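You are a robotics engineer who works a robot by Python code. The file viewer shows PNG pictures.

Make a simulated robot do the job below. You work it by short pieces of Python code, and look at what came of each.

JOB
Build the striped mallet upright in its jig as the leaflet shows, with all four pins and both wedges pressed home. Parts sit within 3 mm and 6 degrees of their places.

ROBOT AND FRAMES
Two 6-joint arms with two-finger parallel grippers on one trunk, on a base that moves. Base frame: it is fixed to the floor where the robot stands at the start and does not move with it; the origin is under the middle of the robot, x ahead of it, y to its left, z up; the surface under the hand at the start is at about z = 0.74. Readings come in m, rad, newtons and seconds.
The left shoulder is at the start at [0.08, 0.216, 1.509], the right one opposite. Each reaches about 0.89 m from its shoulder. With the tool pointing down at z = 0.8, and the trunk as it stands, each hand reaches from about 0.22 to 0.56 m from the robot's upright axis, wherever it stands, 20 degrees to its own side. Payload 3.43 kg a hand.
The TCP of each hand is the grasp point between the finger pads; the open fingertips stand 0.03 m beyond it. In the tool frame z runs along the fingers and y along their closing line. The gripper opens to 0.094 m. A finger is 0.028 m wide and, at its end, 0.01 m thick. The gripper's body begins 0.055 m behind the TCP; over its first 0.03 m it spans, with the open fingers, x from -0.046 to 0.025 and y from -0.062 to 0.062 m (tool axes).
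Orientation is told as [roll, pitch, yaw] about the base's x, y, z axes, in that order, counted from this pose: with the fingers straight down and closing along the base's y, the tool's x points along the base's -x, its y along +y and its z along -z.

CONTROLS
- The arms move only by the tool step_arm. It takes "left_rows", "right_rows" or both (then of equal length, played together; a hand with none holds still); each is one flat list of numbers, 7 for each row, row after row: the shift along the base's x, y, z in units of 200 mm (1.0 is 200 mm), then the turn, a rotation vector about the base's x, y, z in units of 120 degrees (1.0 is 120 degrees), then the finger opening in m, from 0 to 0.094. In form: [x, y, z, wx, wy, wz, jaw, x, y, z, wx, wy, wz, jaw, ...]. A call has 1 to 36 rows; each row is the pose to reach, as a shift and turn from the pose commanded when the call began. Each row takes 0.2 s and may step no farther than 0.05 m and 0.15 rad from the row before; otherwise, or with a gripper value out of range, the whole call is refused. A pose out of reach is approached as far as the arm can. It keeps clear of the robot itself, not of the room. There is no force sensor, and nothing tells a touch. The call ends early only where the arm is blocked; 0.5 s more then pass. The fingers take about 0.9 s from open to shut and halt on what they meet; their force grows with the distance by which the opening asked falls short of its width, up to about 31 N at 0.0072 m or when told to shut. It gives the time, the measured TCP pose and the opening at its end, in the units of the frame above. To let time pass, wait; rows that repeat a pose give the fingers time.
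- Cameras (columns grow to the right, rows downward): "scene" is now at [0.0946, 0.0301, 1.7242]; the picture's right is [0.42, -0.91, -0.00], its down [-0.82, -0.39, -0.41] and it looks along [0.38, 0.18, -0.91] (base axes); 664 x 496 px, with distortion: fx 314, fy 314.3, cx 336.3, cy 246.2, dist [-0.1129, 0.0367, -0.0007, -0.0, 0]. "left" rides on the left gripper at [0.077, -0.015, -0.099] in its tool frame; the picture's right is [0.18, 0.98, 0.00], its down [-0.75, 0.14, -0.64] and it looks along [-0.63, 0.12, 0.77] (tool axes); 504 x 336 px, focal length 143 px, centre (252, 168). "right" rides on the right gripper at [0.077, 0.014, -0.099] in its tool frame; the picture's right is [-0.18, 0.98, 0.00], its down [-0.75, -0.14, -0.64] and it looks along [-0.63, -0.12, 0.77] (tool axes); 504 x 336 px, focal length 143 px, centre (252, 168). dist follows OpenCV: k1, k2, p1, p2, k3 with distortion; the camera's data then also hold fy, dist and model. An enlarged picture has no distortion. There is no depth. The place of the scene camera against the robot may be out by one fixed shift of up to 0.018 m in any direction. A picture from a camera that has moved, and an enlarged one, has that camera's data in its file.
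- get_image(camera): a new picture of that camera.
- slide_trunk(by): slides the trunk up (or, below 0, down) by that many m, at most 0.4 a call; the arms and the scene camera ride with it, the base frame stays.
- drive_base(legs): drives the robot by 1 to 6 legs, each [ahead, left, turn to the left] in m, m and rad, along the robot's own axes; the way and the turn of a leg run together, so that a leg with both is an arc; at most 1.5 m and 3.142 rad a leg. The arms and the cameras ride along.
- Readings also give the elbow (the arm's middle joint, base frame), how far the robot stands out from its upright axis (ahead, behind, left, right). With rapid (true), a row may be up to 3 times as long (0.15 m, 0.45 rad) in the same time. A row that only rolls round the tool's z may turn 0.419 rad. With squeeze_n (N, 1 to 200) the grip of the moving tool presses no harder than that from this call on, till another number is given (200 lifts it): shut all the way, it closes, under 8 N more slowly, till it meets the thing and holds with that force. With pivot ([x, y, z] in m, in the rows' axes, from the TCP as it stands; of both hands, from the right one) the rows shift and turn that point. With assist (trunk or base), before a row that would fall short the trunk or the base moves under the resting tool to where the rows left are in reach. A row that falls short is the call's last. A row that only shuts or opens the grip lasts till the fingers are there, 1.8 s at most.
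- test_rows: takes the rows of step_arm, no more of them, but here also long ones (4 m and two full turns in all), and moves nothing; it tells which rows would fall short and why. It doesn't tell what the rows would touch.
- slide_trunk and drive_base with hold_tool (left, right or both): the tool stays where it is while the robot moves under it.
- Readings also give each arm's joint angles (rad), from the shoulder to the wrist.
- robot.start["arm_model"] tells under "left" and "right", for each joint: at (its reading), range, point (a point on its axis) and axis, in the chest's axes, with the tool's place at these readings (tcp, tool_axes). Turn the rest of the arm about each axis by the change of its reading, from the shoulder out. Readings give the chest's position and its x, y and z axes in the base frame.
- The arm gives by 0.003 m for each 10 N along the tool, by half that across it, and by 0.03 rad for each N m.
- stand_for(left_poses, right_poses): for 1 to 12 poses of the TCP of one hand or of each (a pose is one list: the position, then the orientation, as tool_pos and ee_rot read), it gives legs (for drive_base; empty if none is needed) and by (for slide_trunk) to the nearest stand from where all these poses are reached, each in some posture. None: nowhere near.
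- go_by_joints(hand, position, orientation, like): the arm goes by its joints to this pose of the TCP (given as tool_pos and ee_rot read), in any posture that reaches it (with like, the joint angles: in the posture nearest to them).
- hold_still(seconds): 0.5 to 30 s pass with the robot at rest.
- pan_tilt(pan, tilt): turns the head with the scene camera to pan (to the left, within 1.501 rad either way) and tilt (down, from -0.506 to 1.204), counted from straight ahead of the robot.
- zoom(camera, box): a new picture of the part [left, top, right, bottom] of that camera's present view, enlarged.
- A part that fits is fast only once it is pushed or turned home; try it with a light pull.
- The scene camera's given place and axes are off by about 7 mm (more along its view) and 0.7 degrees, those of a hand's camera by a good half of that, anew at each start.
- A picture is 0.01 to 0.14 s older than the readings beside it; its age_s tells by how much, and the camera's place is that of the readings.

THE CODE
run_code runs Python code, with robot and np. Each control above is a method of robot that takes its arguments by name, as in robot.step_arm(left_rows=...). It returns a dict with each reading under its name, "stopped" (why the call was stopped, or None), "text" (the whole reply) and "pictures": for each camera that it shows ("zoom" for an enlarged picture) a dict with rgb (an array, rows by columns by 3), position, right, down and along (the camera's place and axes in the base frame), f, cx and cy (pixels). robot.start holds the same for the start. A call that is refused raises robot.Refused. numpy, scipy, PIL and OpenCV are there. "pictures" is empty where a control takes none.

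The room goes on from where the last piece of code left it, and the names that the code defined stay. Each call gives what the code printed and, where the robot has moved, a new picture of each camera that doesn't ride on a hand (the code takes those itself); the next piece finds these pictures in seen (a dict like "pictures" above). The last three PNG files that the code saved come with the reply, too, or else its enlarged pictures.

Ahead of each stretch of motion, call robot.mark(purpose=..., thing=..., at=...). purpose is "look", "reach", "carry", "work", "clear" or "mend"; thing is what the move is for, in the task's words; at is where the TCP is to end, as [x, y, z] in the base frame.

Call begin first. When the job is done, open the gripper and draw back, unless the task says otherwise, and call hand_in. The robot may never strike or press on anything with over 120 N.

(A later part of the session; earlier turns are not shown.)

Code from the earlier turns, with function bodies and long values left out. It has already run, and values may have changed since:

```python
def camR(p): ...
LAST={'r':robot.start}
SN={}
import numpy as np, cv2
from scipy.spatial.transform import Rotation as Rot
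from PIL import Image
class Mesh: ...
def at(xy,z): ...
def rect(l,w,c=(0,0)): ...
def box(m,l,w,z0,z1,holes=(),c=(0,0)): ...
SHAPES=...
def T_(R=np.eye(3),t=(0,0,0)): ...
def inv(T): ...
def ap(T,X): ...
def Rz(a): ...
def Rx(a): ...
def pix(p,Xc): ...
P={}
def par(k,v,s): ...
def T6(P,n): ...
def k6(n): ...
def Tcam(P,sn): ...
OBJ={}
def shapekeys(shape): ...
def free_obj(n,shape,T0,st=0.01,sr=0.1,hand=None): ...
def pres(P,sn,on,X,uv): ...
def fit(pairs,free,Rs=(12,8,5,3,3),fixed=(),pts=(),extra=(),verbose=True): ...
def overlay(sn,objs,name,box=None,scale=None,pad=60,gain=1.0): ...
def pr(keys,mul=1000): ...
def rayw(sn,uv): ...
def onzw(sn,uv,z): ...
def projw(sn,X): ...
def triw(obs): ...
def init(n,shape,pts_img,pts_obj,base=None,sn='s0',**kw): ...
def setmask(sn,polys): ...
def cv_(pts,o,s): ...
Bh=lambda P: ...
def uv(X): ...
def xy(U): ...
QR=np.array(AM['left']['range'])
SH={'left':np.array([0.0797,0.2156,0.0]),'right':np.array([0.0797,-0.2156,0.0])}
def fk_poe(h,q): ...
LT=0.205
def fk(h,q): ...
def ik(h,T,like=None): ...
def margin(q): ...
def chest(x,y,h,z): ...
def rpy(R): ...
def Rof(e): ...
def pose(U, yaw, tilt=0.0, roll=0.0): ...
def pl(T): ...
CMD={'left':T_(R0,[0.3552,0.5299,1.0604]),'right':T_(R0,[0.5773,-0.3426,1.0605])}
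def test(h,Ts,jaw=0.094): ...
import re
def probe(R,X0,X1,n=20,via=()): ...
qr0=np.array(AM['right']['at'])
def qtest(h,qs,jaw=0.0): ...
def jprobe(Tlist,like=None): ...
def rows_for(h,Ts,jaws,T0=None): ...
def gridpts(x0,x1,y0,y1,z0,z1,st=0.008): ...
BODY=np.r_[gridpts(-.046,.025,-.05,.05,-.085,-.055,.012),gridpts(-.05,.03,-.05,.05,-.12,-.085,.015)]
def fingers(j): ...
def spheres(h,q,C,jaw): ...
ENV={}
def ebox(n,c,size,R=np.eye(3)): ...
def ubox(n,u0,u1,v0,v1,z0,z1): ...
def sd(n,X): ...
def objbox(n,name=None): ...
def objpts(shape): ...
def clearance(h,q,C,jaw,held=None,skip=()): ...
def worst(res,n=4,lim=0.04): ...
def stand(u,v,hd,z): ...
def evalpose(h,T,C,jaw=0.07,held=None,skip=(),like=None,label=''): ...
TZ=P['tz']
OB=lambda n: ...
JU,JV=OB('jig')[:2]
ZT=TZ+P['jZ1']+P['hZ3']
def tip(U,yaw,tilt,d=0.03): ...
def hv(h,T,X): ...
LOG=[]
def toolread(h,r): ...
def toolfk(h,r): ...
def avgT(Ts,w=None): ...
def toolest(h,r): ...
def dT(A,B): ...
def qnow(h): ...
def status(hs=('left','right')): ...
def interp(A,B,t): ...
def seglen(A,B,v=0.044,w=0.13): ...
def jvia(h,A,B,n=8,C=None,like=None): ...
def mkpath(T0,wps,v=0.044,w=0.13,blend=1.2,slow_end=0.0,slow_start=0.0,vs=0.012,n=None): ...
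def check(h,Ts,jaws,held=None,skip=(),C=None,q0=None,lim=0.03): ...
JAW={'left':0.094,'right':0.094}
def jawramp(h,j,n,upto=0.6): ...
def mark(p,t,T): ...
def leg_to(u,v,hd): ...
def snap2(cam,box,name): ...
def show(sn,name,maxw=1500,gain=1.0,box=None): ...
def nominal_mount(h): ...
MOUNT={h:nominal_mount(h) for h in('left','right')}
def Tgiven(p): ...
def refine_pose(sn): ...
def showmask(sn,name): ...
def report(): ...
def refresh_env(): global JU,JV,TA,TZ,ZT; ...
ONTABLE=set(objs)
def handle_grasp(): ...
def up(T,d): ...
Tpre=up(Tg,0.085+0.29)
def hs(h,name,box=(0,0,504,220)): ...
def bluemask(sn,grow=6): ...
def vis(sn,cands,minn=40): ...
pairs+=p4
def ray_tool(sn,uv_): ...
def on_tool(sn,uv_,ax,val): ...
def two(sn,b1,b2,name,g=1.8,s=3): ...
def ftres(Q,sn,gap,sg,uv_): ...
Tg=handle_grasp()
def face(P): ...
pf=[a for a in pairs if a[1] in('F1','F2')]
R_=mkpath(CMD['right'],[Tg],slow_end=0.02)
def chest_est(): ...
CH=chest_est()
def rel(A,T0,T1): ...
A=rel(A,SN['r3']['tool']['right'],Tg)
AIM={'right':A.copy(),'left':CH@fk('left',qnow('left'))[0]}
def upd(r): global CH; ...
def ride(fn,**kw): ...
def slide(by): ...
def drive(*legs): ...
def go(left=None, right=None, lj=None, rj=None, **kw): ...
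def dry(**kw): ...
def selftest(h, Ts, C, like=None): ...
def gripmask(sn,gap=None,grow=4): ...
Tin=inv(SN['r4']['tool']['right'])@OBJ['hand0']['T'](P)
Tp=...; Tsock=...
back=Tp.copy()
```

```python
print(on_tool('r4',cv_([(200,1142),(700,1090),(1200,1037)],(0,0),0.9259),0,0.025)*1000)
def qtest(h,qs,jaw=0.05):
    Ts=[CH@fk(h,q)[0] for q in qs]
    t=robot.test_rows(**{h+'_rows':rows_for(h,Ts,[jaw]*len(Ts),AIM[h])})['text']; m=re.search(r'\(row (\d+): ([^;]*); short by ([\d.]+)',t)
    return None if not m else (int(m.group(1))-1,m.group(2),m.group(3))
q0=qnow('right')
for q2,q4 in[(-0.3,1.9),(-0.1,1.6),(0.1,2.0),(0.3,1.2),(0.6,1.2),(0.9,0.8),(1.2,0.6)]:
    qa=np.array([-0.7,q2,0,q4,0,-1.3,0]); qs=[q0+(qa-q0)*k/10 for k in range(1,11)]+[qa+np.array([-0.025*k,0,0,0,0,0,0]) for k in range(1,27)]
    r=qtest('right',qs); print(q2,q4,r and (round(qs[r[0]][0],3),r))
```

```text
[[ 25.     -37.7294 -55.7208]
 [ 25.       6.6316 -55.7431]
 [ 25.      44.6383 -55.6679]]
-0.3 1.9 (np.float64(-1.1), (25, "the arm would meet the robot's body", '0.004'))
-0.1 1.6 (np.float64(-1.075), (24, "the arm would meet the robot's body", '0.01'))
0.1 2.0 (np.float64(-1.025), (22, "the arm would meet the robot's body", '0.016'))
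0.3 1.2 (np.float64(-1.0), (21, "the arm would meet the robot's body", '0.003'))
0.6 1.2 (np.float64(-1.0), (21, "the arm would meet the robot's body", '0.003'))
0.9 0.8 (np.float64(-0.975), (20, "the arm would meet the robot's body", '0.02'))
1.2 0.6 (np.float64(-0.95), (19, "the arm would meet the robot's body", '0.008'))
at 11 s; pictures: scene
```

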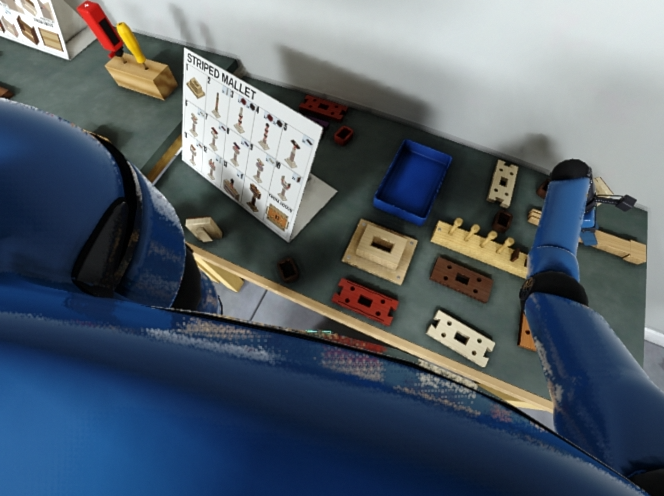

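```python
def margin(q):
    m=np.minimum(q-QR[:,0],QR[:,1]-q); m[0]=min(m[0],q[0]+0.97); m[2]=q[1]-np.interp(q[0],[0,0.3,0.6,0.9],[-0.8,-0.5,-0.28,-0.22]); return m
def gripmask(sn,gap=None,grow=4):
    p=SN[sn]; h=p['cam']; j=p['read'][h+'_finger_gap'] if gap is None else gap
    Ti=inv(MOUNT[h]@T6(P,h)); m=np.zeros(p['rgb'].shape[:2],np.uint8)
    bx=[(-.046,.025,-.046,.046,-.10,-.0555)]
    for s in(1,-1):
        for b in[(-.014,.014,0,.0105,.008,.0302),(-.014,.014,0,.016,-.05,.007),(-.014,.014,-.0008,.005,-.05,.004),(-.015,.015,.003,.018,-.064,-.044)]:
            bx.append((b[0],b[1],s*(j/2+b[2]),s*(j/2+b[3]),b[4],b[5]))
    for b in bx:
        X=np.array([[x,y,z] for x in b[:2] for y in b[2:4] for z in b[4:]])
        cv2.fillConvexPoly(m,cv2.convexHull(np.clip(pix(p,ap(Ti,X)),-2e4,2e4).astype(np.int32)),1)
    p['mask']=cv2.dilate(m,np.ones((2*grow+1,2*grow+1),np.uint8))
ONTABLE.discard('hand0'); refresh_env()
def best_trunk(h,T,st,jaw,skip,label,zs=np.arange(1.5085,1.1,-0.02),Dmax=0.662):
    for z in zs:
        C=stand(*st,z); qs=ik(h,inv(C)@T,np.array([0,.5,0,1.2,0,-1.5,0]))
        if qs and np.linalg.norm(fk(h,qs[0])[2]-SH[h])<Dmax: return evalpose(h,T,C,jaw,skip=skip,label='  %s z=%.2f'%(label,z))
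    print('  ',label,'none')
def at_obj(n,yaw_off,tilt,dz): o=OB(n); return tip([o[0],o[1],TZ+dz],(o[2]+yaw_off+180)%360-180,tilt)
for st in[(0.02,0.09,0),(0.0,0.06,0)]:
    print(st); ENV.pop('upright',None)
    for z in[1.38,1.5085]:
        for T in(up(Tp,0.07),Tp,back): evalpose('right',T,stand(*st,z),0.036,label='  handle %.2f'%z)
    ubox('upright',JU-.013,JU+.013,JV-.02,JV+.02,TZ,ZT)
    best_trunk('right',at_obj('D2',90,25,0.01),st,0.07,['D2'],'D2')
    best_trunk('right',at_obj('R1',90,25,0.01),st,0.07,['R1'],'R1')
    best_trunk('right',at_obj('D3',0,25,0.01),st,0.06,['D3'],'D3')
    for yaw in(0,90): evalpose('right',tip([JU,JV,ZT+.03],yaw,25),stand(*st,1.5085),0.04,label='  ring place %d'%yaw)
for st in[(0.09,0.13,-18),(0.07,0.17,-25)]:
    print(st,'left shoulder',uv(ap(stand(*st,1.5),SH['left'])),'corner',uv(ap(stand(*st,1.5),[.09,.135,0])))
    for yo,t in[(0,0),(0,10),(90,25),(-90,25)]: best_trunk('left',at_obj('R2',yo,t,0.01),st,0.06,['R2'],'R2 %d %d'%(yo,t))
    for yo,t in[(180,25),(180,35),(-90,25)]: best_trunk('left',at_obj('D1',yo,t,0.01),st,0.06,['D1'],'D1 %d %d'%(yo,t))
    for n in['pRed','pPur']:
        for yo,t in[(0,25),(180,25)]: best_trunk('left',at_obj(n,yo,t,0.009),st,0.07,[n],'%s %d %d'%(n,yo,t))
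    for n in['pDark','pW1']: best_trunk('right',at_obj(n,0,25,0.009),st,0.07,[n],n)
    for t in(25,35):
        evalpose('left',tip([JU,JV,ZT+.02],-90,t),stand(*st,1.5085),0.058,label='  place L %d'%t); evalpose('right',tip([JU,JV,ZT+.02],90,t),stand(*st,1.5085),0.058,label='  place R %d'%t)
```

```text
(0.02, 0.09, 0)
  handle 1.38 q [-0.84 -0.25  2.27 -0.53 -1.46  0.72] D 0.357 margin 0.13(j0) 
  handle 1.38 q [-0.84 -0.29  2.08 -0.56 -1.26  0.85] D 0.410 margin 0.13(j0) 
  handle 1.38 q [-1.04 -0.38  2.24 -0.64 -1.42  0.96] D 0.366 margin -0.07(j0) 
  handle 1.51 q [-0.84 -0.29  1.9  -0.6  -1.1   0.96] D 0.457 margin 0.13(j0) 
  handle 1.51 q [-0.84 -0.26  1.65 -0.68 -0.93  1.11] D 0.518 margin 0.13(j0) 
  handle 1.51 q [-1.04 -0.37  1.82 -0.72 -1.11  1.22] D 0.476 margin -0.07(j0) 
  D2 z=1.31 q [ 0.31  0.64  0.81  0.42 -1.56 -1.85] D 0.655 margin 0.45(j5) fing-table:2 fing-pW2:8 fing-rack:26 fing-wed0:33
  R1 z=1.29 q [ 0.57  0.67  0.81  0.28 -1.82 -2.44] D 0.654 margin 0.19(j5) fing-table:2 fing-pOr:10 fing-rack:31
  D3 z=1.21 q [ 0.22  0.83  0.76 -0.06 -1.16  0.15] D 0.659 margin 0.72(j3) fing-table:2 fing-F1:33 fing-pW2:39 fing-wall:40
  ring place 0 q [-0.69 -0.05  2.23 -0.28 -1.82  0.57] D 0.369 margin 0.19(j5) fing-upright:24
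  ring place 90 q [-0.27  0.06  2.1   0.46 -1.99 -1.07] D 0.405 margin 0.01(j5) fing-upright:25
(0.0, 0.06, 0)
  handle 1.38 q [-0.86 -0.15  2.18 -0.54 -1.47  0.73] D 0.382 margin 0.11(j0) 
  handle 1.38 q [-0.86 -0.19  2.   -0.57 -1.28  0.85] D 0.432 margin 0.11(j0) 
  handle 1.38 q [-1.03 -0.27  2.16 -0.63 -1.44  0.94] D 0.388 margin -0.06(j0) 
  handle 1.51 q [-0.86 -0.2   1.82 -0.61 -1.13  0.96] D 0.478 margin 0.11(j0) 
  handle 1.51 q [-0.86 -0.16  1.56 -0.68 -0.95  1.11] D 0.536 margin 0.11(j0) 
  handle 1.51 q [-1.03 -0.27  1.75 -0.71 -1.12  1.2 ] D 0.493 margin -0.06(j0) 
  D2 z=1.29 q [ 0.25  0.67  0.81  0.43 -1.57 -1.78] D 0.654 margin 0.44(j5) fing-table:2 fing-pW2:8 fing-rack:26 fing-wed0:33
  R1 z=1.29 q [ 0.5   0.68  0.8   0.3  -1.79 -2.38] D 0.656 margin 0.21(j5) fing-table:2 fing-pOr:10 fing-rack:31
  D3 z=1.17 q [ 0.17  0.89  0.77 -0.09 -1.23  0.21] D 0.658 margin 0.73(j3) fing-table:2 fing-F1:33 fing-pW2:39 fing-wall:40
  ring place 0 q [-0.72  0.04  2.12 -0.29 -1.82  0.6 ] D 0.398 margin 0.19(j5) fing-upright:24
  ring place 90 q [-0.33  0.14  2.01  0.45 -1.95 -1.03] D 0.429 margin 0.05(j5) fing-upright:25
(0.09, 0.13, -18) left shoulder [0.2324 0.3104 1.5   ] corner [0.2173 0.2306 1.5   ]
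  R2 0 0 z=1.41 q [ 0.27  0.46  0.86  0.   -1.32 -0.18] D 0.649 margin 0.69(j5) fore-leaf:-17 fing-table:8 fing-pPur:17 cam-leafback:30
  R2 0 10 z=1.45 q [ 0.29  0.37  0.85  0.04 -1.05 -0.21] D 0.650 margin 0.81(j3) fore-leaf:-15 fing-table:6 cam-leafback:6 fing-pPur:17
  R2 90 25 z=1.41 q [ 0.07  0.47  0.77 -0.46 -1.28  1.74] D 0.658 margin 0.73(j5) fore-leaf:-21 fing-table:2 cam-bin:23 fing-pRed:32
  R2 -90 25 z=1.37 q [ 0.46  0.55  0.76  0.41 -1.49 -2.01] D 0.659 margin 0.52(j5) fore-leaf:-34 fing-table:2 fing-pRed:23 fing-pPur:29
  D1 180 25 z=1.51 q [ 0.39 -0.44  1.44  0.31 -1.33 -2.48] D 0.561 margin 0.00(j2) fing-table:2 body-leaf:25 cam-leaf:26 fing-leaf:34
  D1 180 35 z=1.51 q [ 0.55 -0.34  1.3   0.34 -1.48 -2.64] D 0.587 margin -0.02(j2) fing-table:0 cam-leaf:10 body-leaf:12 fing-leaf:20
  D1 -90 25 z=1.51 q [-2.72 -0.68  1.51 -0.34 -1.16  2.51] D 0.546 margin -1.75(j0) fing-table:2 fing-leaf:30
  pRed 0 25 z=1.29 q [ 0.28  0.7   0.74 -0.44 -1.47  1.65] D 0.660 margin 0.53(j5) fore-leaf:-46 upper-leaf:-27 fing-wall:-4 body-wall:-1
  pRed 180 25 z=1.23 q [ 0.62  0.79  0.77  0.42 -1.69 -1.85] D 0.658 margin 0.31(j5) fore-leaf:-46 upper-leaf:-34 fing-wall:-4 body-wall:-1
  pPur 0 25 z=1.39 q [ 0.33  0.46  0.84 -0.45 -1.32  1.67] D 0.651 margin 0.68(j5) fore-leaf:-37 fing-table:1 fing-pRed:8
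  pPur 180 25 z=1.35 q [ 0.71  0.58  0.77  0.4  -1.53 -2.02] D 0.658 margin 0.47(j5) fore-leaf:-46 fing-table:1 fing-pRed:8 cam-leafback:26
  pDark z=1.51 q [ 0.07  0.23  0.77  0.44 -1.2  -2.13] D 0.658 margin 0.74(j3) fing-table:1 fing-rack:17 fing-pin2:29 fing-pin3:31
  pW1 z=1.51 q [ 0.41 -0.11  1.18  0.37 -1.34 -2.28] D 0.606 margin 0.32(j2) fing-table:1
  place L 25 q [-0.32 -0.21  2.35  0.36 -1.85 -0.79] D 0.333 margin 0.16(j5) fing-upright:21
  place R 25 q [-0.51  0.04  2.09  0.47 -2.   -1.15] D 0.406 margin 0.01(j5) fing-upright:21
  place L 35 q [-0.19 -0.3   2.35  0.53 -1.7  -0.9 ] D 0.334 margin 0.22(j3) fing-upright:20
  place R 35 q [-0.4   0.    2.07  0.65 -1.92 -1.2 ] D 0.414 margin 0.08(j5) fing-upright:20
(0.07, 0.17, -25) left shoulder [0.2333 0.3317 1.5   ] corner [0.2086 0.2543 1.5   ]
  R2 0 0 z=1.41 q [ 0.35  0.46  0.85  0.   -1.31 -0.13] D 0.650 margin 0.69(j5) fore-leaf:-17 fing-table:8 fing-pPur:17 cam-leafback:30
  R2 0 10 z=1.45 q [ 0.36  0.37  0.85  0.03 -1.05 -0.16] D 0.650 margin 0.81(j3) fore-leaf:-15 fing-table:6 cam-leafback:6 fing-pPur:17
  R2 90 25 z=1.41 q [ 0.15  0.49  0.73 -0.46 -1.28  1.79] D 0.662 margin 0.69(j3) fore-leaf:-17 fing-table:2 cam-bin:23 fing-pRed:32
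  R2 -90 25 z=1.37 q [ 0.54  0.53  0.79  0.41 -1.48 -1.97] D 0.656 margin 0.52(j5) fore-leaf:-39 fing-table:2 fing-pRed:23 fing-pPur:29
  D1 180 25 z=1.51 q [ 0.34 -0.44  1.44  0.37 -1.28 -2.34] D 0.561 margin 0.03(j2) fing-table:2 body-leaf:25 cam-leaf:26 fing-leaf:34
  D1 180 35 z=1.51 q [ 0.53 -0.35  1.3   0.41 -1.44 -2.54] D 0.586 margin -0.02(j2) fing-table:0 cam-leaf:10 body-leaf:12 fing-leaf:20
  D1 -90 25 z=1.51 q [-1.67 -0.65  1.51 -0.58 -0.87  1.78] D 0.547 margin -0.70(j0) fing-table:2 fing-leaf:30
  pRed 0 25 z=1.29 q [ 0.37  0.71  0.74 -0.44 -1.49  1.69] D 0.660 margin 0.52(j5) fore-leaf:-48 upper-leaf:-25 fing-wall:-4 body-wall:-1
  pRed 180 25 z=1.25 q [ 0.71  0.77  0.75  0.42 -1.64 -1.84] D 0.660 margin 0.37(j5) fore-leaf:-45 upper-leaf:-24 fing-wall:-4 body-wall:-1
  pPur 0 25 z=1.39 q [ 0.41  0.46  0.85 -0.45 -1.34  1.71] D 0.650 margin 0.66(j5) fore-leaf:-38 fing-table:1 fing-pRed:8
  pPur 180 25 z=1.35 q [ 0.8   0.54  0.84  0.41 -1.55 -1.98] D 0.651 margin 0.46(j5) fore-leaf:-45 fing-table:1 fing-pRed:8 cam-leafback:26
  pDark z=1.47 q [-0.01  0.36  0.73  0.42 -1.29 -2.13] D 0.662 margin 0.69(j3) fing-table:1 fing-rack:17 fing-pin2:29 fing-pin3:31
  pW1 z=1.51 q [ 0.28  0.08  0.98  0.38 -1.32 -2.29] D 0.635 margin 0.60(j2) fing-table:1
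  place L 25 q [-0.26 -0.18  2.32  0.34 -1.83 -0.73] D 0.343 margin 0.18(j5) fing-upright:21
  place R 25 q [-0.5   0.15  1.96  0.49 -2.02 -1.27] D 0.442 margin -0.02(j5) fing-upright:21
  place L 35 q [-0.15 -0.27  2.32  0.5  -1.67 -0.83] D 0.341 margin 0.24(j3) fing-upright:20
  place R 35 q [-0.41  0.12  1.92  0.67 -1.97 -1.31] D 0.452 margin 0.04(j5) fing-upright:20
at 11 s; pictures: none, as the robot has not moved
```

```python
S1=lambda x,y:(x/0.7198,y/0.7198)
tr=triw([('s0',(324,367)),('l0',(802,892)),('s1',S1(483,438)),('l1',(252,1052))]); br=triw([('s0',(305,823)),('l0',(1110,81)),('s1',S1(375,730)),('l1',(858,302))])
tl=triw([('s1',S1(44,134)),('l0',(865*3,351*3))]); bl=triw([('l1',(1782,756)),('l0',(766*3,90*3))])
for a in(tr,br,tl,bl): print(uv(a[0]),a[1])
im=SN['s3']['rgb'].copy(); r=SN['s3']['read']; q=np.array(r['right_joint angles']); sp,T=spheres('right',q,SN['s3']['chest'],0.058)
Tc=inv(Tcam(P,'s3'))
for k in['upper','fore','wrist']:
    X,rad=sp[k]
    for x in X[::2]:
        xc=ap(Tc,x); d=xc/np.linalg.norm(xc); e1=np.cross(d,[0,1,0]);e1/=np.linalg.norm(e1);e2=np.cross(d,e1); a=np.linspace(0,2*np.pi,40)[:,None]
        ring_=xc+rad*(np.cos(a)*e1+np.sin(a)*e2)
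        if ring_[:,2].min()>0.02: cv2.polylines(im,[pix(SN['s3'],ring_).astype(np.int32)],True,(255,255,0),1,cv2.LINE_AA)
Image.fromarray(im[:1200,1000:]).save('a.png')
print('table back',uv(onzw('r3',cv_([(505,260),(512,470)],(0,0),0.496),TZ)),uv(onzw('r2',cv_([(657,396)],(0,0),0.496),TZ)))
print('skirting foot',uv(onzw('r2',cv_([(735,380),(712,150)],(0,0),0.496),0.0)))
show('r2','b.png',box=(1250,550,1600,900),maxw=1050,gain=1.5); show('r3','c.png',box=(900,300,1500,700),maxw=1200,gain=1.5)
```

```text
[0.5079 0.2407 1.0043] [[-1.0, 0.3], [4.2, 7.5], [-0.0, 0.6], [-4.2, -5.0]]
[0.3619 0.2789 0.7442] [[-0.8, -0.2], [1.6, 2.7], [-0.3, 1.5], [-1.6, 0.2]]
[0.6121 0.6479 1.0034] [[-0.6, 0.3], [-1.7, 1.1]]
[0.4651 0.6832 0.7517] [[0.4, 0.8], [-0.9, -0.8]]
table back [[ 0.8527 -0.5839  0.7394]
 [ 0.8539 -0.4443  0.7394]] [[ 0.8522 -0.5844  0.7394]]
skirting foot [[ 0.8494 -0.8716  0.    ]
 [ 0.8608 -1.6433  0.    ]]
r2 scale 3.0000 (350, 350, 3)
r3 scale 2.0000 (400, 600, 3)
at 11 s; pictures: a.png, b.png, c.png
```

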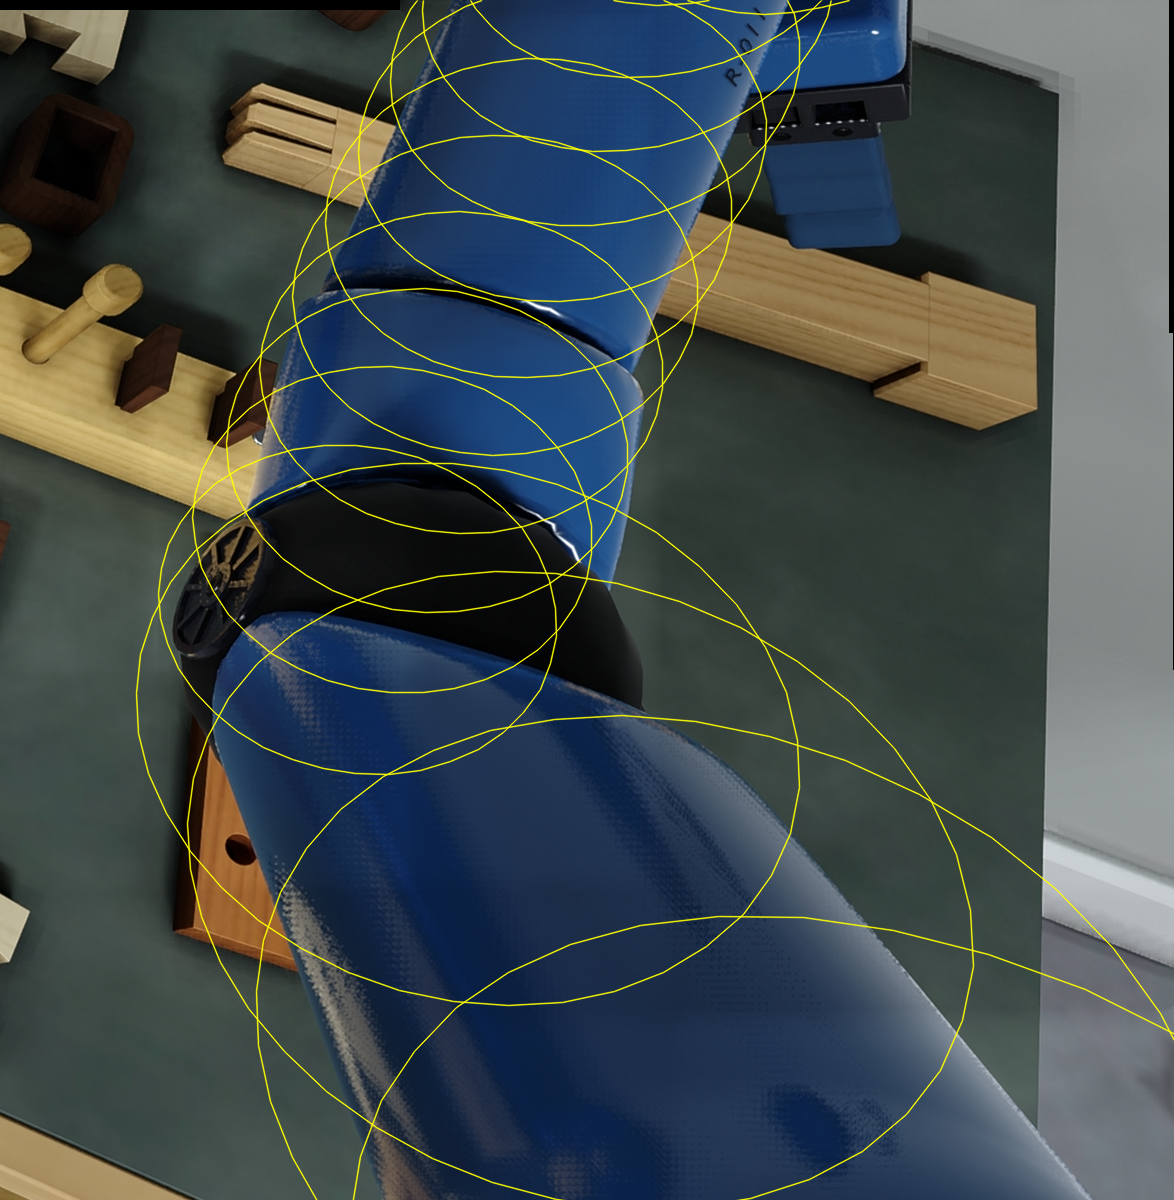

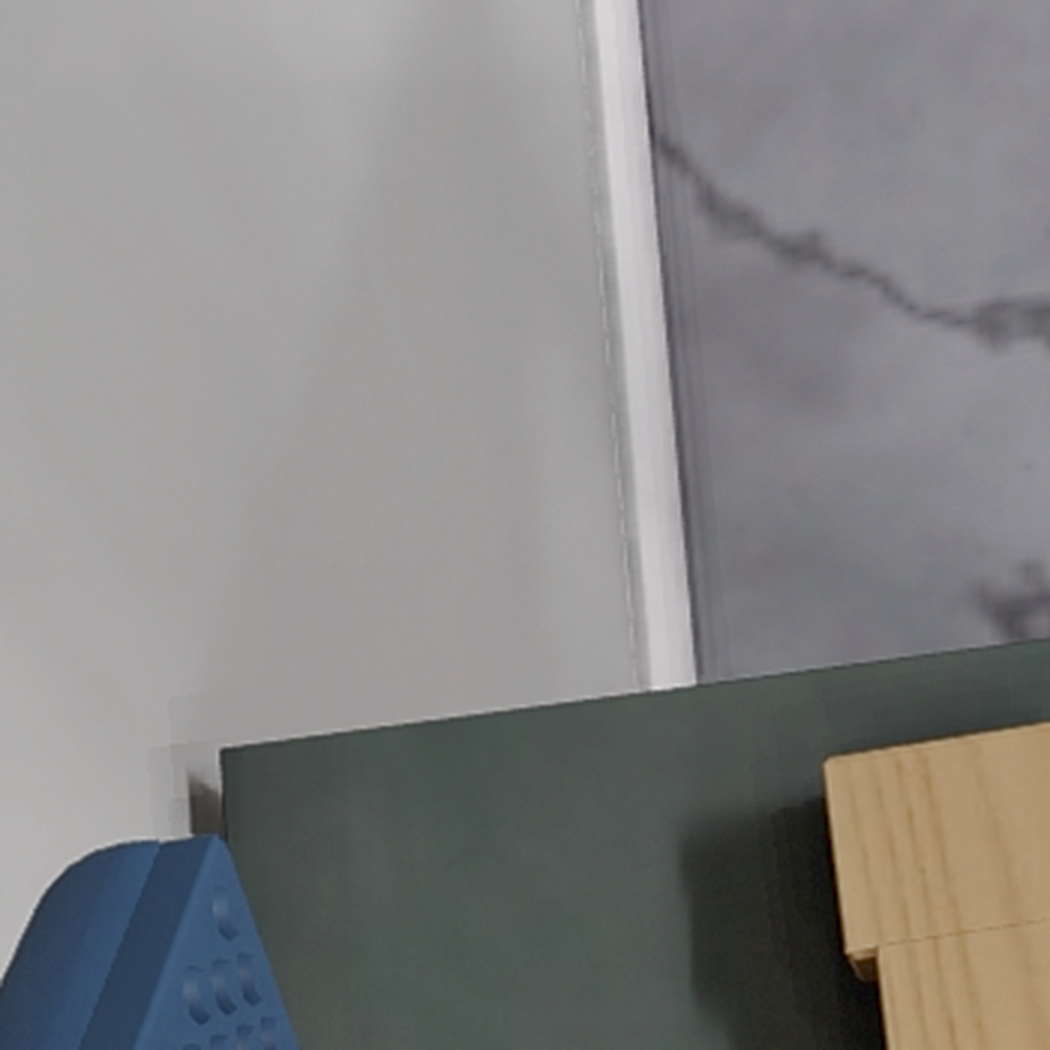

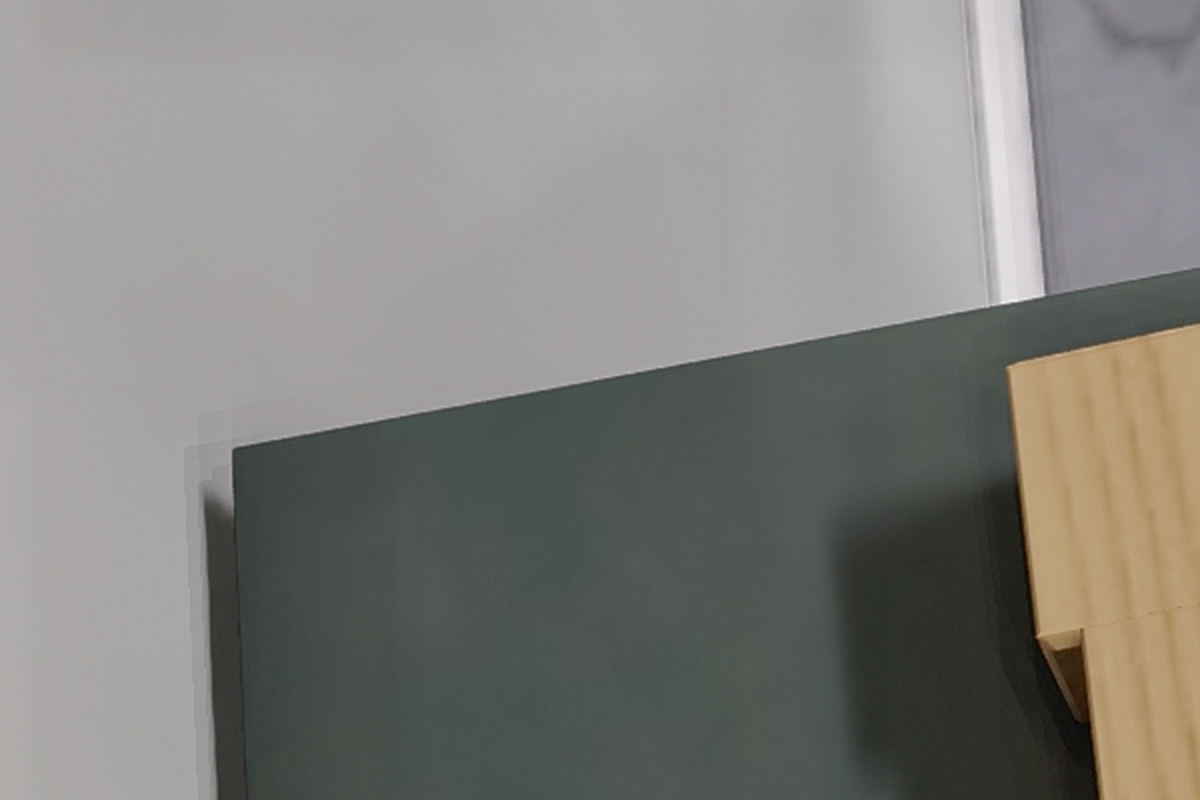

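```python
X,e=triw([('r3',(1002,541.5)),('r2',(1313.3,806.7)),('s0',(1749,217))]); print(uv(X),e)
def spheres(h,q,C,jaw):
    T,E,W=fk(h,q); T=C@T; E=ap(C,E); W=ap(C,W); S=ap(C,SH[h])
    s=1 if h=='left' else -1; fa=C[:3,:3]@Rz(s*q[0])@np.array([np.sin(q[1]+q[3]),0,-np.cos(q[1]+q[3])])
    t=np.linspace(0,1,14)[:,None]; F=W-fa*0.22
    out={'upper':(S+(E-S)*t*0.9,0.06),'elbow':(F+(E-F)*t,0.046),'fore':(W-fa*0.22*np.linspace(0,1,23)[:,None],0.038),'wrist':(W+T[:3,2]*0.09*t,0.040),
      'body':(ap(T,BODY),0.0),'cam':(ap(T,[[.079,-.015*s,-.102],[.05,-.015*s,-.125]]),0.024),'fing':(ap(T,fingers(jaw)),0.0)}
    return out,T
BODY=np.r_[gridpts(-.046,.025,-.047,.047,-.085,-.055,.012),gridpts(-.05,.028,-.047,.047,-.12,-.085,.015)]
a,b,c=br[0],tr[0],tl[0]; e2=(c-b)/np.linalg.norm(c-b); e1=b-a; e1-=e2*(e1@e2); e1/=np.linalg.norm(e1); n_=np.cross(e1,e2)
ebox('leaf',(a+b)/2+e2*0.21,[np.linalg.norm(b-a)+0.002,0.424,0.008],np.c_[e1,e2,n_])
ubox('wall',0.862,1.2,-2,2,0,2.5); ubox('table',0.26,0.853,-0.585,0.71,TZ-0.04,TZ)
ubox('upright',JU-.02,JU+.02,JV-.026,JV+.026,TZ,ZT); ubox('head',JU-.03,JU+.03,JV-.07,JV+.07,ZT-.086,ZT-.04)
def colpts(C): return uv(ap(C,[[x,y,0] for x in(-0.2,0.092) for y in(-.137,.137)]))
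def fastclear(h,q,C,jaw,names):
    sp,T=spheres(h,q,C,jaw); return min(sd(n,X).min()-r for n in names for k,(X,r) in sp.items() if k not in('fing',))
def search(n,opts,hds=(-20,-35,-50,-65),Dm=0.672,vs=np.arange(-0.1,0.6,0.04)):
    out=[]
    for hd in hds:
        u0=0.26-0.03-colpts(stand(0,0,hd,0))[:,0].max()
        for yo,t,sh in opts:
            T=at_obj(n,yo,t,0.009); T[:3,3]+=xy([0,sh,0]); W=T[:3,3]-LT*T[:3,2]
            for vsh in vs:
                v0=vsh-uv(ap(stand(0,0,hd,0),SH['left']))[1]; S=ap(stand(u0,v0,hd,0),SH['left']); r=np.linalg.norm((W-S)[:2])
                if r>=Dm: continue
                z=min(1.5085,W[2]+np.sqrt(Dm**2-r**2)); C=stand(u0,v0,hd,z); qs=ik('left',inv(C)@T,np.array([0,.5,0,1.2,0,-1.5,0]))
                if not qs or margin(qs[0]).min()<0.03: continue
                out.append((round(fastclear('left',qs[0],C,0.066,['leaf','upright','head','bin','leafback']),3),hd,round(u0,3),round(v0,2),round(vsh,2),round(z,2),yo,t,sh))
    return sorted(out,reverse=True)
for n,opts in[('pRed',[(0,0,0),(0,25,0),(0,45,0),(180,25,0),(0,45,-0.04)]),('pPur',[(0,0,0),(0,25,0),(0,45,0),(180,25,0),(0,45,-0.04)]),('R2',[(0,0,0),(90,25,0),(90,45,0)])]:
    o=search(n,opts); print(n)
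    for hd in(-20,-35,-50,-65):
        for op in opts: print('  ',[tuple(float(x) for x in a) for a in o if a[1]==hd and a[6:]==op][:1])
```

```text
[ 0.8615 -0.5814  0.7351] [[1.4, 2.6], [0.5, -0.1], [1.2, -1.0]]
pRed
   [(0.013, -20.0, 0.097, 0.12, 0.3, 1.34, 0.0, 0.0, 0.0)]
   [(0.012, -20.0, 0.097, -0.08, 0.1, 1.28, 0.0, 25.0, 0.0)]
   [(0.003, -20.0, 0.097, -0.04, 0.14, 1.27, 0.0, 45.0, 0.0)]
   [(-0.019, -20.0, 0.097, 0.24, 0.42, 1.33, 180.0, 25.0, 0.0)]
   [(0.011, -20.0, 0.097, 0.0, 0.18, 1.28, 0.0, 45.0, -0.04)]
   [(0.025, -35.0, 0.076, 0.17, 0.3, 1.37, 0.0, 0.0, 0.0)]
   [(0.025, -35.0, 0.076, -0.03, 0.1, 1.31, 0.0, 25.0, 0.0)]
   [(0.018, -35.0, 0.076, 0.01, 0.14, 1.3, 0.0, 45.0, 0.0)]
   [(-0.008, -35.0, 0.076, 0.29, 0.42, 1.35, 180.0, 25.0, 0.0)]
   [(0.022, -35.0, 0.076, 0.05, 0.18, 1.31, 0.0, 45.0, -0.04)]
   [(0.034, -50.0, 0.066, 0.22, 0.3, 1.39, 0.0, 0.0, 0.0)]
   [(0.036, -50.0, 0.066, 0.02, 0.1, 1.34, 0.0, 25.0, 0.0)]
   [(0.027, -50.0, 0.066, 0.06, 0.14, 1.33, 0.0, 45.0, 0.0)]
   [(0.001, -50.0, 0.066, 0.3, 0.38, 1.37, 180.0, 25.0, 0.0)]
   [(0.029, -50.0, 0.066, 0.1, 0.18, 1.34, 0.0, 45.0, -0.04)]
   [(0.041, -65.0, 0.067, 0.24, 0.26, 1.4, 0.0, 0.0, 0.0)]
   [(0.044, -65.0, 0.067, 0.08, 0.1, 1.35, 0.0, 25.0, 0.0)]
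   [(0.034, -65.0, 0.067, 0.12, 0.14, 1.34, 0.0, 45.0, 0.0)]
   [(0.008, -65.0, 0.067, 0.36, 0.38, 1.39, 180.0, 25.0, 0.0)]
   [(0.037, -65.0, 0.067, 0.12, 0.14, 1.35, 0.0, 45.0, -0.04)]
pPur
   [(0.02, -20.0, 0.097, 0.16, 0.34, 1.45, 0.0, 0.0, 0.0)]
   [(0.007, -20.0, 0.097, 0.16, 0.34, 1.43, 0.0, 25.0, 0.0)]
   [(0.006, -20.0, 0.097, -0.08, 0.1, 1.36, 0.0, 45.0, 0.0)]
   [(-0.011, -20.0, 0.097, 0.28, 0.46, 1.43, 180.0, 25.0, 0.0)]
   [(0.013, -20.0, 0.097, -0.04, 0.14, 1.38, 0.0, 45.0, -0.04)]
   [(0.027, -35.0, 0.076, 0.21, 0.34, 1.47, 0.0, 0.0, 0.0)]
   [(0.015, -35.0, 0.076, 0.21, 0.34, 1.45, 0.0, 25.0, 0.0)]
   [(0.01, -35.0, 0.076, -0.07, 0.06, 1.37, 0.0, 45.0, 0.0)]
   [(-0.005, -35.0, 0.076, 0.33, 0.46, 1.45, 180.0, 25.0, 0.0)]
   [(0.016, -35.0, 0.076, 0.01, 0.14, 1.4, 0.0, 45.0, -0.04)]
   [(0.032, -50.0, 0.066, 0.26, 0.34, 1.48, 0.0, 0.0, 0.0)]
   [(0.022, -50.0, 0.066, 0.26, 0.34, 1.47, 0.0, 25.0, 0.0)]
   [(0.019, -50.0, 0.066, -0.02, 0.06, 1.38, 0.0, 45.0, 0.0)]
   [(0.001, -50.0, 0.066, 0.34, 0.42, 1.46, 180.0, 25.0, 0.0)]
   [(0.023, -50.0, 0.066, 0.02, 0.1, 1.41, 0.0, 45.0, -0.04)]
   [(0.037, -65.0, 0.067, 0.28, 0.3, 1.49, 0.0, 0.0, 0.0)]
   [(0.028, -65.0, 0.067, 0.28, 0.3, 1.48, 0.0, 25.0, 0.0)]
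   [(0.026, -65.0, 0.067, 0.04, 0.06, 1.4, 0.0, 45.0, 0.0)]
   [(0.005, -65.0, 0.067, 0.4, 0.42, 1.47, 180.0, 25.0, 0.0)]
   [(0.029, -65.0, 0.067, 0.08, 0.1, 1.42, 0.0, 45.0, -0.04)]
R2
   [(0.029, -20.0, 0.097, 0.12, 0.3, 1.46, 0.0, 0.0, 0.0)]
   [(0.027, -20.0, 0.097, 0.0, 0.18, 1.45, 90.0, 25.0, 0.0)]
   [(-0.024, -20.0, 0.097, 0.16, 0.34, 1.37, 90.0, 45.0, 0.0)]
   [(0.033, -35.0, 0.076, 0.25, 0.38, 1.47, 0.0, 0.0, 0.0)]
   [(0.027, -35.0, 0.076, 0.09, 0.22, 1.47, 90.0, 25.0, 0.0)]
   [(-0.024, -35.0, 0.076, 0.21, 0.34, 1.39, 90.0, 45.0, 0.0)]
   [(0.033, -50.0, 0.066, 0.34, 0.42, 1.47, 0.0, 0.0, 0.0)]
   [(0.027, -50.0, 0.066, 0.18, 0.26, 1.48, 90.0, 25.0, 0.0)]
   [(-0.024, -50.0, 0.066, 0.26, 0.34, 1.41, 90.0, 45.0, 0.0)]
   [(0.033, -65.0, 0.067, 0.44, 0.46, 1.47, 0.0, 0.0, 0.0)]
   [(0.027, -65.0, 0.067, 0.32, 0.34, 1.48, 90.0, 25.0, 0.0)]
   [(-0.024, -65.0, 0.067, 0.32, 0.34, 1.42, 90.0, 45.0, 0.0)]
at 11 s; pictures: none, as the robot has not moved
```

```python
ENV.pop('upright'); ENV.pop('head')
C2=stand(0.0,0.08,0,CH[2,3]+0.16)
back=Tp.copy(); back[:3,3]+=xy([-0.035,0,0.03])
for T in(up(Tp,0.06),Tp,back): evalpose('right',T,C2,0.036)
print(selftest('right',[up(Tp,0.06),Tp,back],C2))
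Hh=OBJ['handH']['T'](P); hp=ap(Hh,objpts('handle'))
Ts=C2@inv(CH)@AIM['right']; print(uv(Ts[:3,3]))
qs_=qnow('right')
w=jvia('right',Ts,up(Tp,0.075),C=C2,like=qs_)
for T in w: print(uv(T[:3,3]),uv((T@Hh)[:3,2]),uv(ap(T@Hh,[0,0,0])))
R_=mkpath(Ts,w); check('right',R_,[0.036]*99,held=hp,C=C2,q0=qs_,lim=0.09)
```

```text
q [-0.81 -0.2   2.2  -0.52 -1.42  0.71] D 0.377 margin 0.16(j0) 
 q [-0.81 -0.23  2.04 -0.54 -1.25  0.81] D 0.421 margin 0.16(j0) 
 q [-0.92 -0.28  2.17 -0.58 -1.38  0.85] D 0.384 margin 0.05(j0) 
every row is in reach
[ 0.6582 -0.323   0.9332]
[ 0.6576 -0.2536  0.9233] [0.0459 0.9963 0.0723] [ 0.6573 -0.4083  0.8884]
[ 0.6454 -0.187   0.9177] [0.11   0.9754 0.1911] [ 0.6409 -0.3371  0.8668]
[ 0.6228 -0.1252  0.9165] [0.1427 0.9247 0.353 ] [ 0.6178 -0.2662  0.8441]
[ 0.5911 -0.0699  0.92  ] [0.1417 0.8323 0.5359] [ 0.5896 -0.1957  0.8234]
[ 0.5518 -0.0225  0.9282] [0.1132 0.6902 0.7147] [ 0.5569 -0.1261  0.8082]
[0.5068 0.0161 0.9414] [0.0699 0.4975 0.8646] [ 0.5199 -0.0582  0.8018]
[0.458  0.0452 0.9594] [0.0275 0.262  0.9647] [0.4783 0.0063 0.807 ]
[0.4074 0.0646 0.9824] [-0.  0.  1.] [0.4321 0.0649 0.8257]
right 20 rows; margin 0.16 j0 @19 dq 0.13 Dmax 0.646 qend [-0.81 -0.18  2.23 -0.52 -1.47  0.68] | held-pin0:-5@12 held-pin1:-3@12 held-jig:10@15 held-bin:11@14 held-pin2:12@11 held-rack:17@13 held-pin3:24@9
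at 11 s; pictures: scene
```

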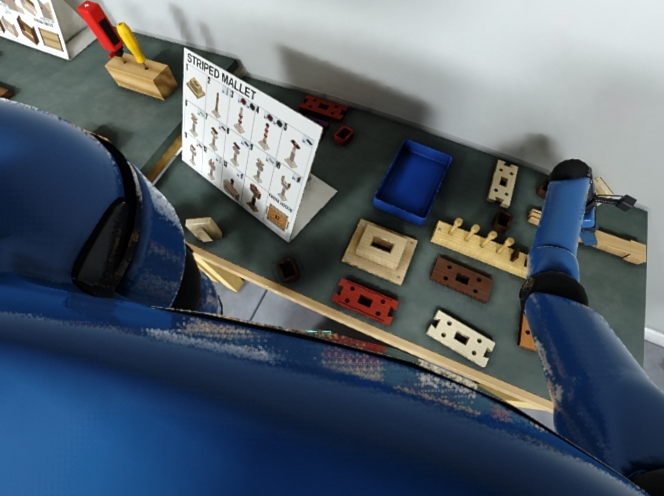

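```python
mark('carry','handle',Tp)
slide(0.16); drive(leg_to(0.0,0.08,0)); status()
hs('right','r5',box=(130,0,400,220))
fit([('r5','handH')],lambda k:k.startswith('handH'),Rs=(12,6,3)); print(OBJ['handH']['T'](P)); overlay('r5',['handH'],'a.png',scale=0.8);
```

```text
t 15.8 base uv [-0.0007  0.0775] hd -0.35 chest [-0.0254, 0.0762, 1.3778]
left uvz [0.1123 0.7163 0.9147] gap 0.094 q [ 1.501  0.218  1.745  0.002 -1.96  -0.852] read-fk [ 1.6 -1.4  0.7  0.4  0.7 -1.1]
right uvz [ 0.6571 -0.3239  0.933 ] gap 0.0357 q [ 0.07   0.686  0.862 -0.789 -1.48  -1.628] read-fk [ 0.4 -1.2  1.1 -0.8  0.7 -2.1]
r5/handH:183,0.30
[[-0.0004  0.699  -0.7151  0.0931]
 [ 1.      0.0038  0.0031 -0.0005]
 [ 0.0049 -0.7151 -0.699   0.1293]
 [ 0.      0.      0.      1.    ]]
r5 box [448, 19, 889, 1237] scale 0.800
at 16 s; pictures: scene, a.png
```

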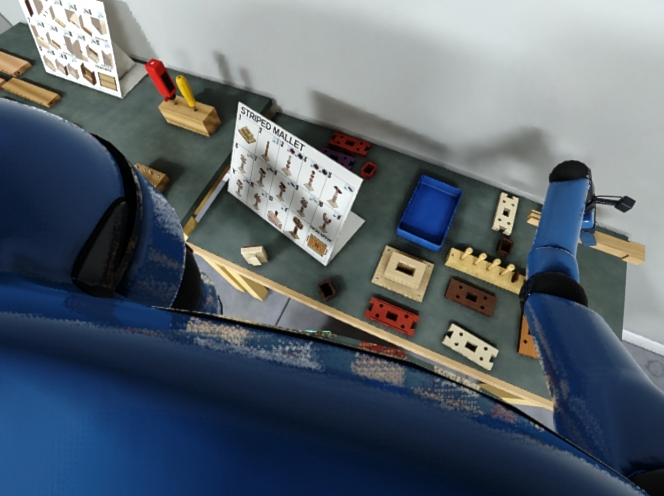

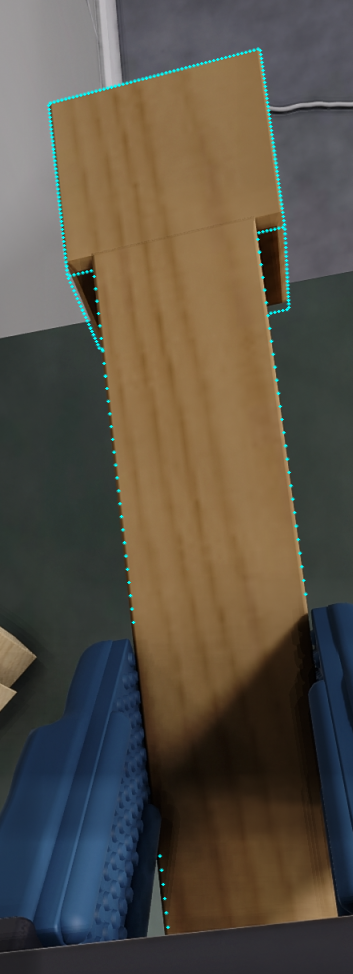

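```python
def handle(P):
    m=Mesh(); T=P['hT']; z1,z2=P['hZ1'],P['hZ2']; c=P['hBc']; c2=P['hSc']
    b,s=P['hB']/2,P['hS']/2
    pr_=np.array([[b,0],[b,z1-c],[b-c,z1],[s,z1],[s,z2-c2],[-s,z2-c2],[-s,z1],[-b+c,z1],[-b,z1-c],[-b,0]])
    F=[np.c_[pr_[:,0],np.full(10,y),pr_[:,1]] for y in(-T/2,T/2)]
    m.loft(F); m.cap(F[0]); m.cap(F[1])
    r2=at(rect(2*s-2*c2,T-2*c2),z2); m.loft([at(rect(2*s,T),z2-c2),r2],sharp=[0,1]); m.cap(r2)
    R=rect(P['hTl'],P['hTw']); R2=rect(P['hTl']-2*P['hC'],P['hTw']-2*P['hC']); Z=P['hZ3']
    m.loft([at(R,z2),at(R,Z-P['hCz']),at(R2,Z)],sharp=[0,0,0]); m.cap(at(R2,Z))
    k,kw,kb,kz=P['hKx'],P['hKw']/2,P['hKb']/2,P['hKz']; X=P['hTl']/2-P['hC']; Y=P['hTw']/2-P['hC']; Yo=P['hTw']/2
    for x0,x1 in[(-X,-k-kw),(-k+kw,k-kw),(k+kw,X)]: m.loop(at(rect(x1-x0,2*Y,((x0+x1)/2,0)),Z))
    A=[];B=[]
    for sx in(1,-1):
        for sy in(1,-1):
            for e in(1,-1):
                A.append([sx*k+e*P['hKm']/2,sy*Yo,Z-P['hCz']]);B.append([sx*k+e*kb,sy*Yo,Z-kz])
    m.edge(np.array(A),np.array(B)); return m.done()
SHAPES['handle']=(handle,'h'); par('hBc',0.0018,0.001); par('hSc',0.001,0.001); par('hZ1',0.0425,0.001); par('hZ2',0.216,0.001)
ph_=[a for a in pairs if a[1]=='hand0']+[('r5','handH'),('r4','handH')]
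fit(ph_,lambda k:k.split('.')[0] in('hand0','handH') or (k[0]=='h' and '.' not in k),Rs=(4,3,2,2)); pr(shapekeys('handle')); print(OBJ['handH']['T'](P))
Hh=OBJ['handH']['T'](P); Tp=Tsock@inv(Hh)
w=jvia('right',AIM['right'],up(Tp,0.075),n=10); w=[up(T,0.085*np.sin(np.pi*(i+1)/10)**0.8) for i,T in enumerate(w[:-1])]+[up(Tp,0.047)]
R_=mkpath(AIM['right'],w,slow_end=0.015)
assert check('right',R_,[0.036]*99,held=ap(Hh,objpts('handle')),lim=0.07) and dry(right=R_)
go(right=R_); status(['right'])
hs('right','r6',box=(60,0,440,200)); snap2('scene',[330,180,480,330],'s6'); show('r6','a.png'); show('s6','b.png',maxw=1000)
```

```text
s0/hand0:301,0.20 l0/hand0:301,0.34 r0/hand0:269,0.16 s1/hand0:266,0.13 r1/hand0:358,0.19 s3/hand0:303,0.19 r2/hand0:148,0.07 r3/hand0:202,0.31 r5/handH:224,0.12 r4/handH:224,0.15
hT=22.99(0.12) hB=48.22(0.11) hS=36.14(0.08) hZ1=41.83(0.18) hZ2=215.58(0.21) hZ3=301.55(0.24) hTl=30.29(0.18) hTw=19.33(0.26) hC=1.92(0.36) hCz=2.91(1.24) hKx=7.46(0.12) hKw=7.50(0.87) hKm=4.88(0.51) hKb=2.73(0.57) hKz=30.17(3.98) hBc=1.60(0.07) hSc=0.15(0.21)
[[ 0.0007  0.7048 -0.7094  0.0932]
 [ 1.      0.0023  0.0032 -0.0005]
 [ 0.0039 -0.7094 -0.7048  0.1308]
 [ 0.      0.      0.      1.    ]]
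right 20 rows; margin 0.13 j0 @19 dq 0.18 Dmax 0.643 qend [-0.84 -0.21  2.17 -0.56 -1.39  0.77] | held-jig:11@19 held-pin0:25@13 held-pin1:38@12 held-pin2:51@11 held-table:58@19 held-bin:62@15 held-pin3:65@9
every row is in reach
right t 20.2 end - aim [-1.3  0.8 -0.7  0.5  6.2 -0.5] gap 0.0357
t 20.2 base uv [-0.0005  0.0772] hd -0.35 chest [-0.0253, 0.076, 1.3778]
right uvz [0.404  0.0659 0.9553] gap 0.0357 q [-0.843 -0.208  2.164 -0.557 -1.395  0.775] read-fk [ 0.7 -0.7 -0.5  1.4  0.2 -1.2]
r6 scale 0.6579 (1200, 2280, 3)
s6 scale 1.0989 (912, 910, 3)
at 20 s; pictures: scene, a.png, b.png
```

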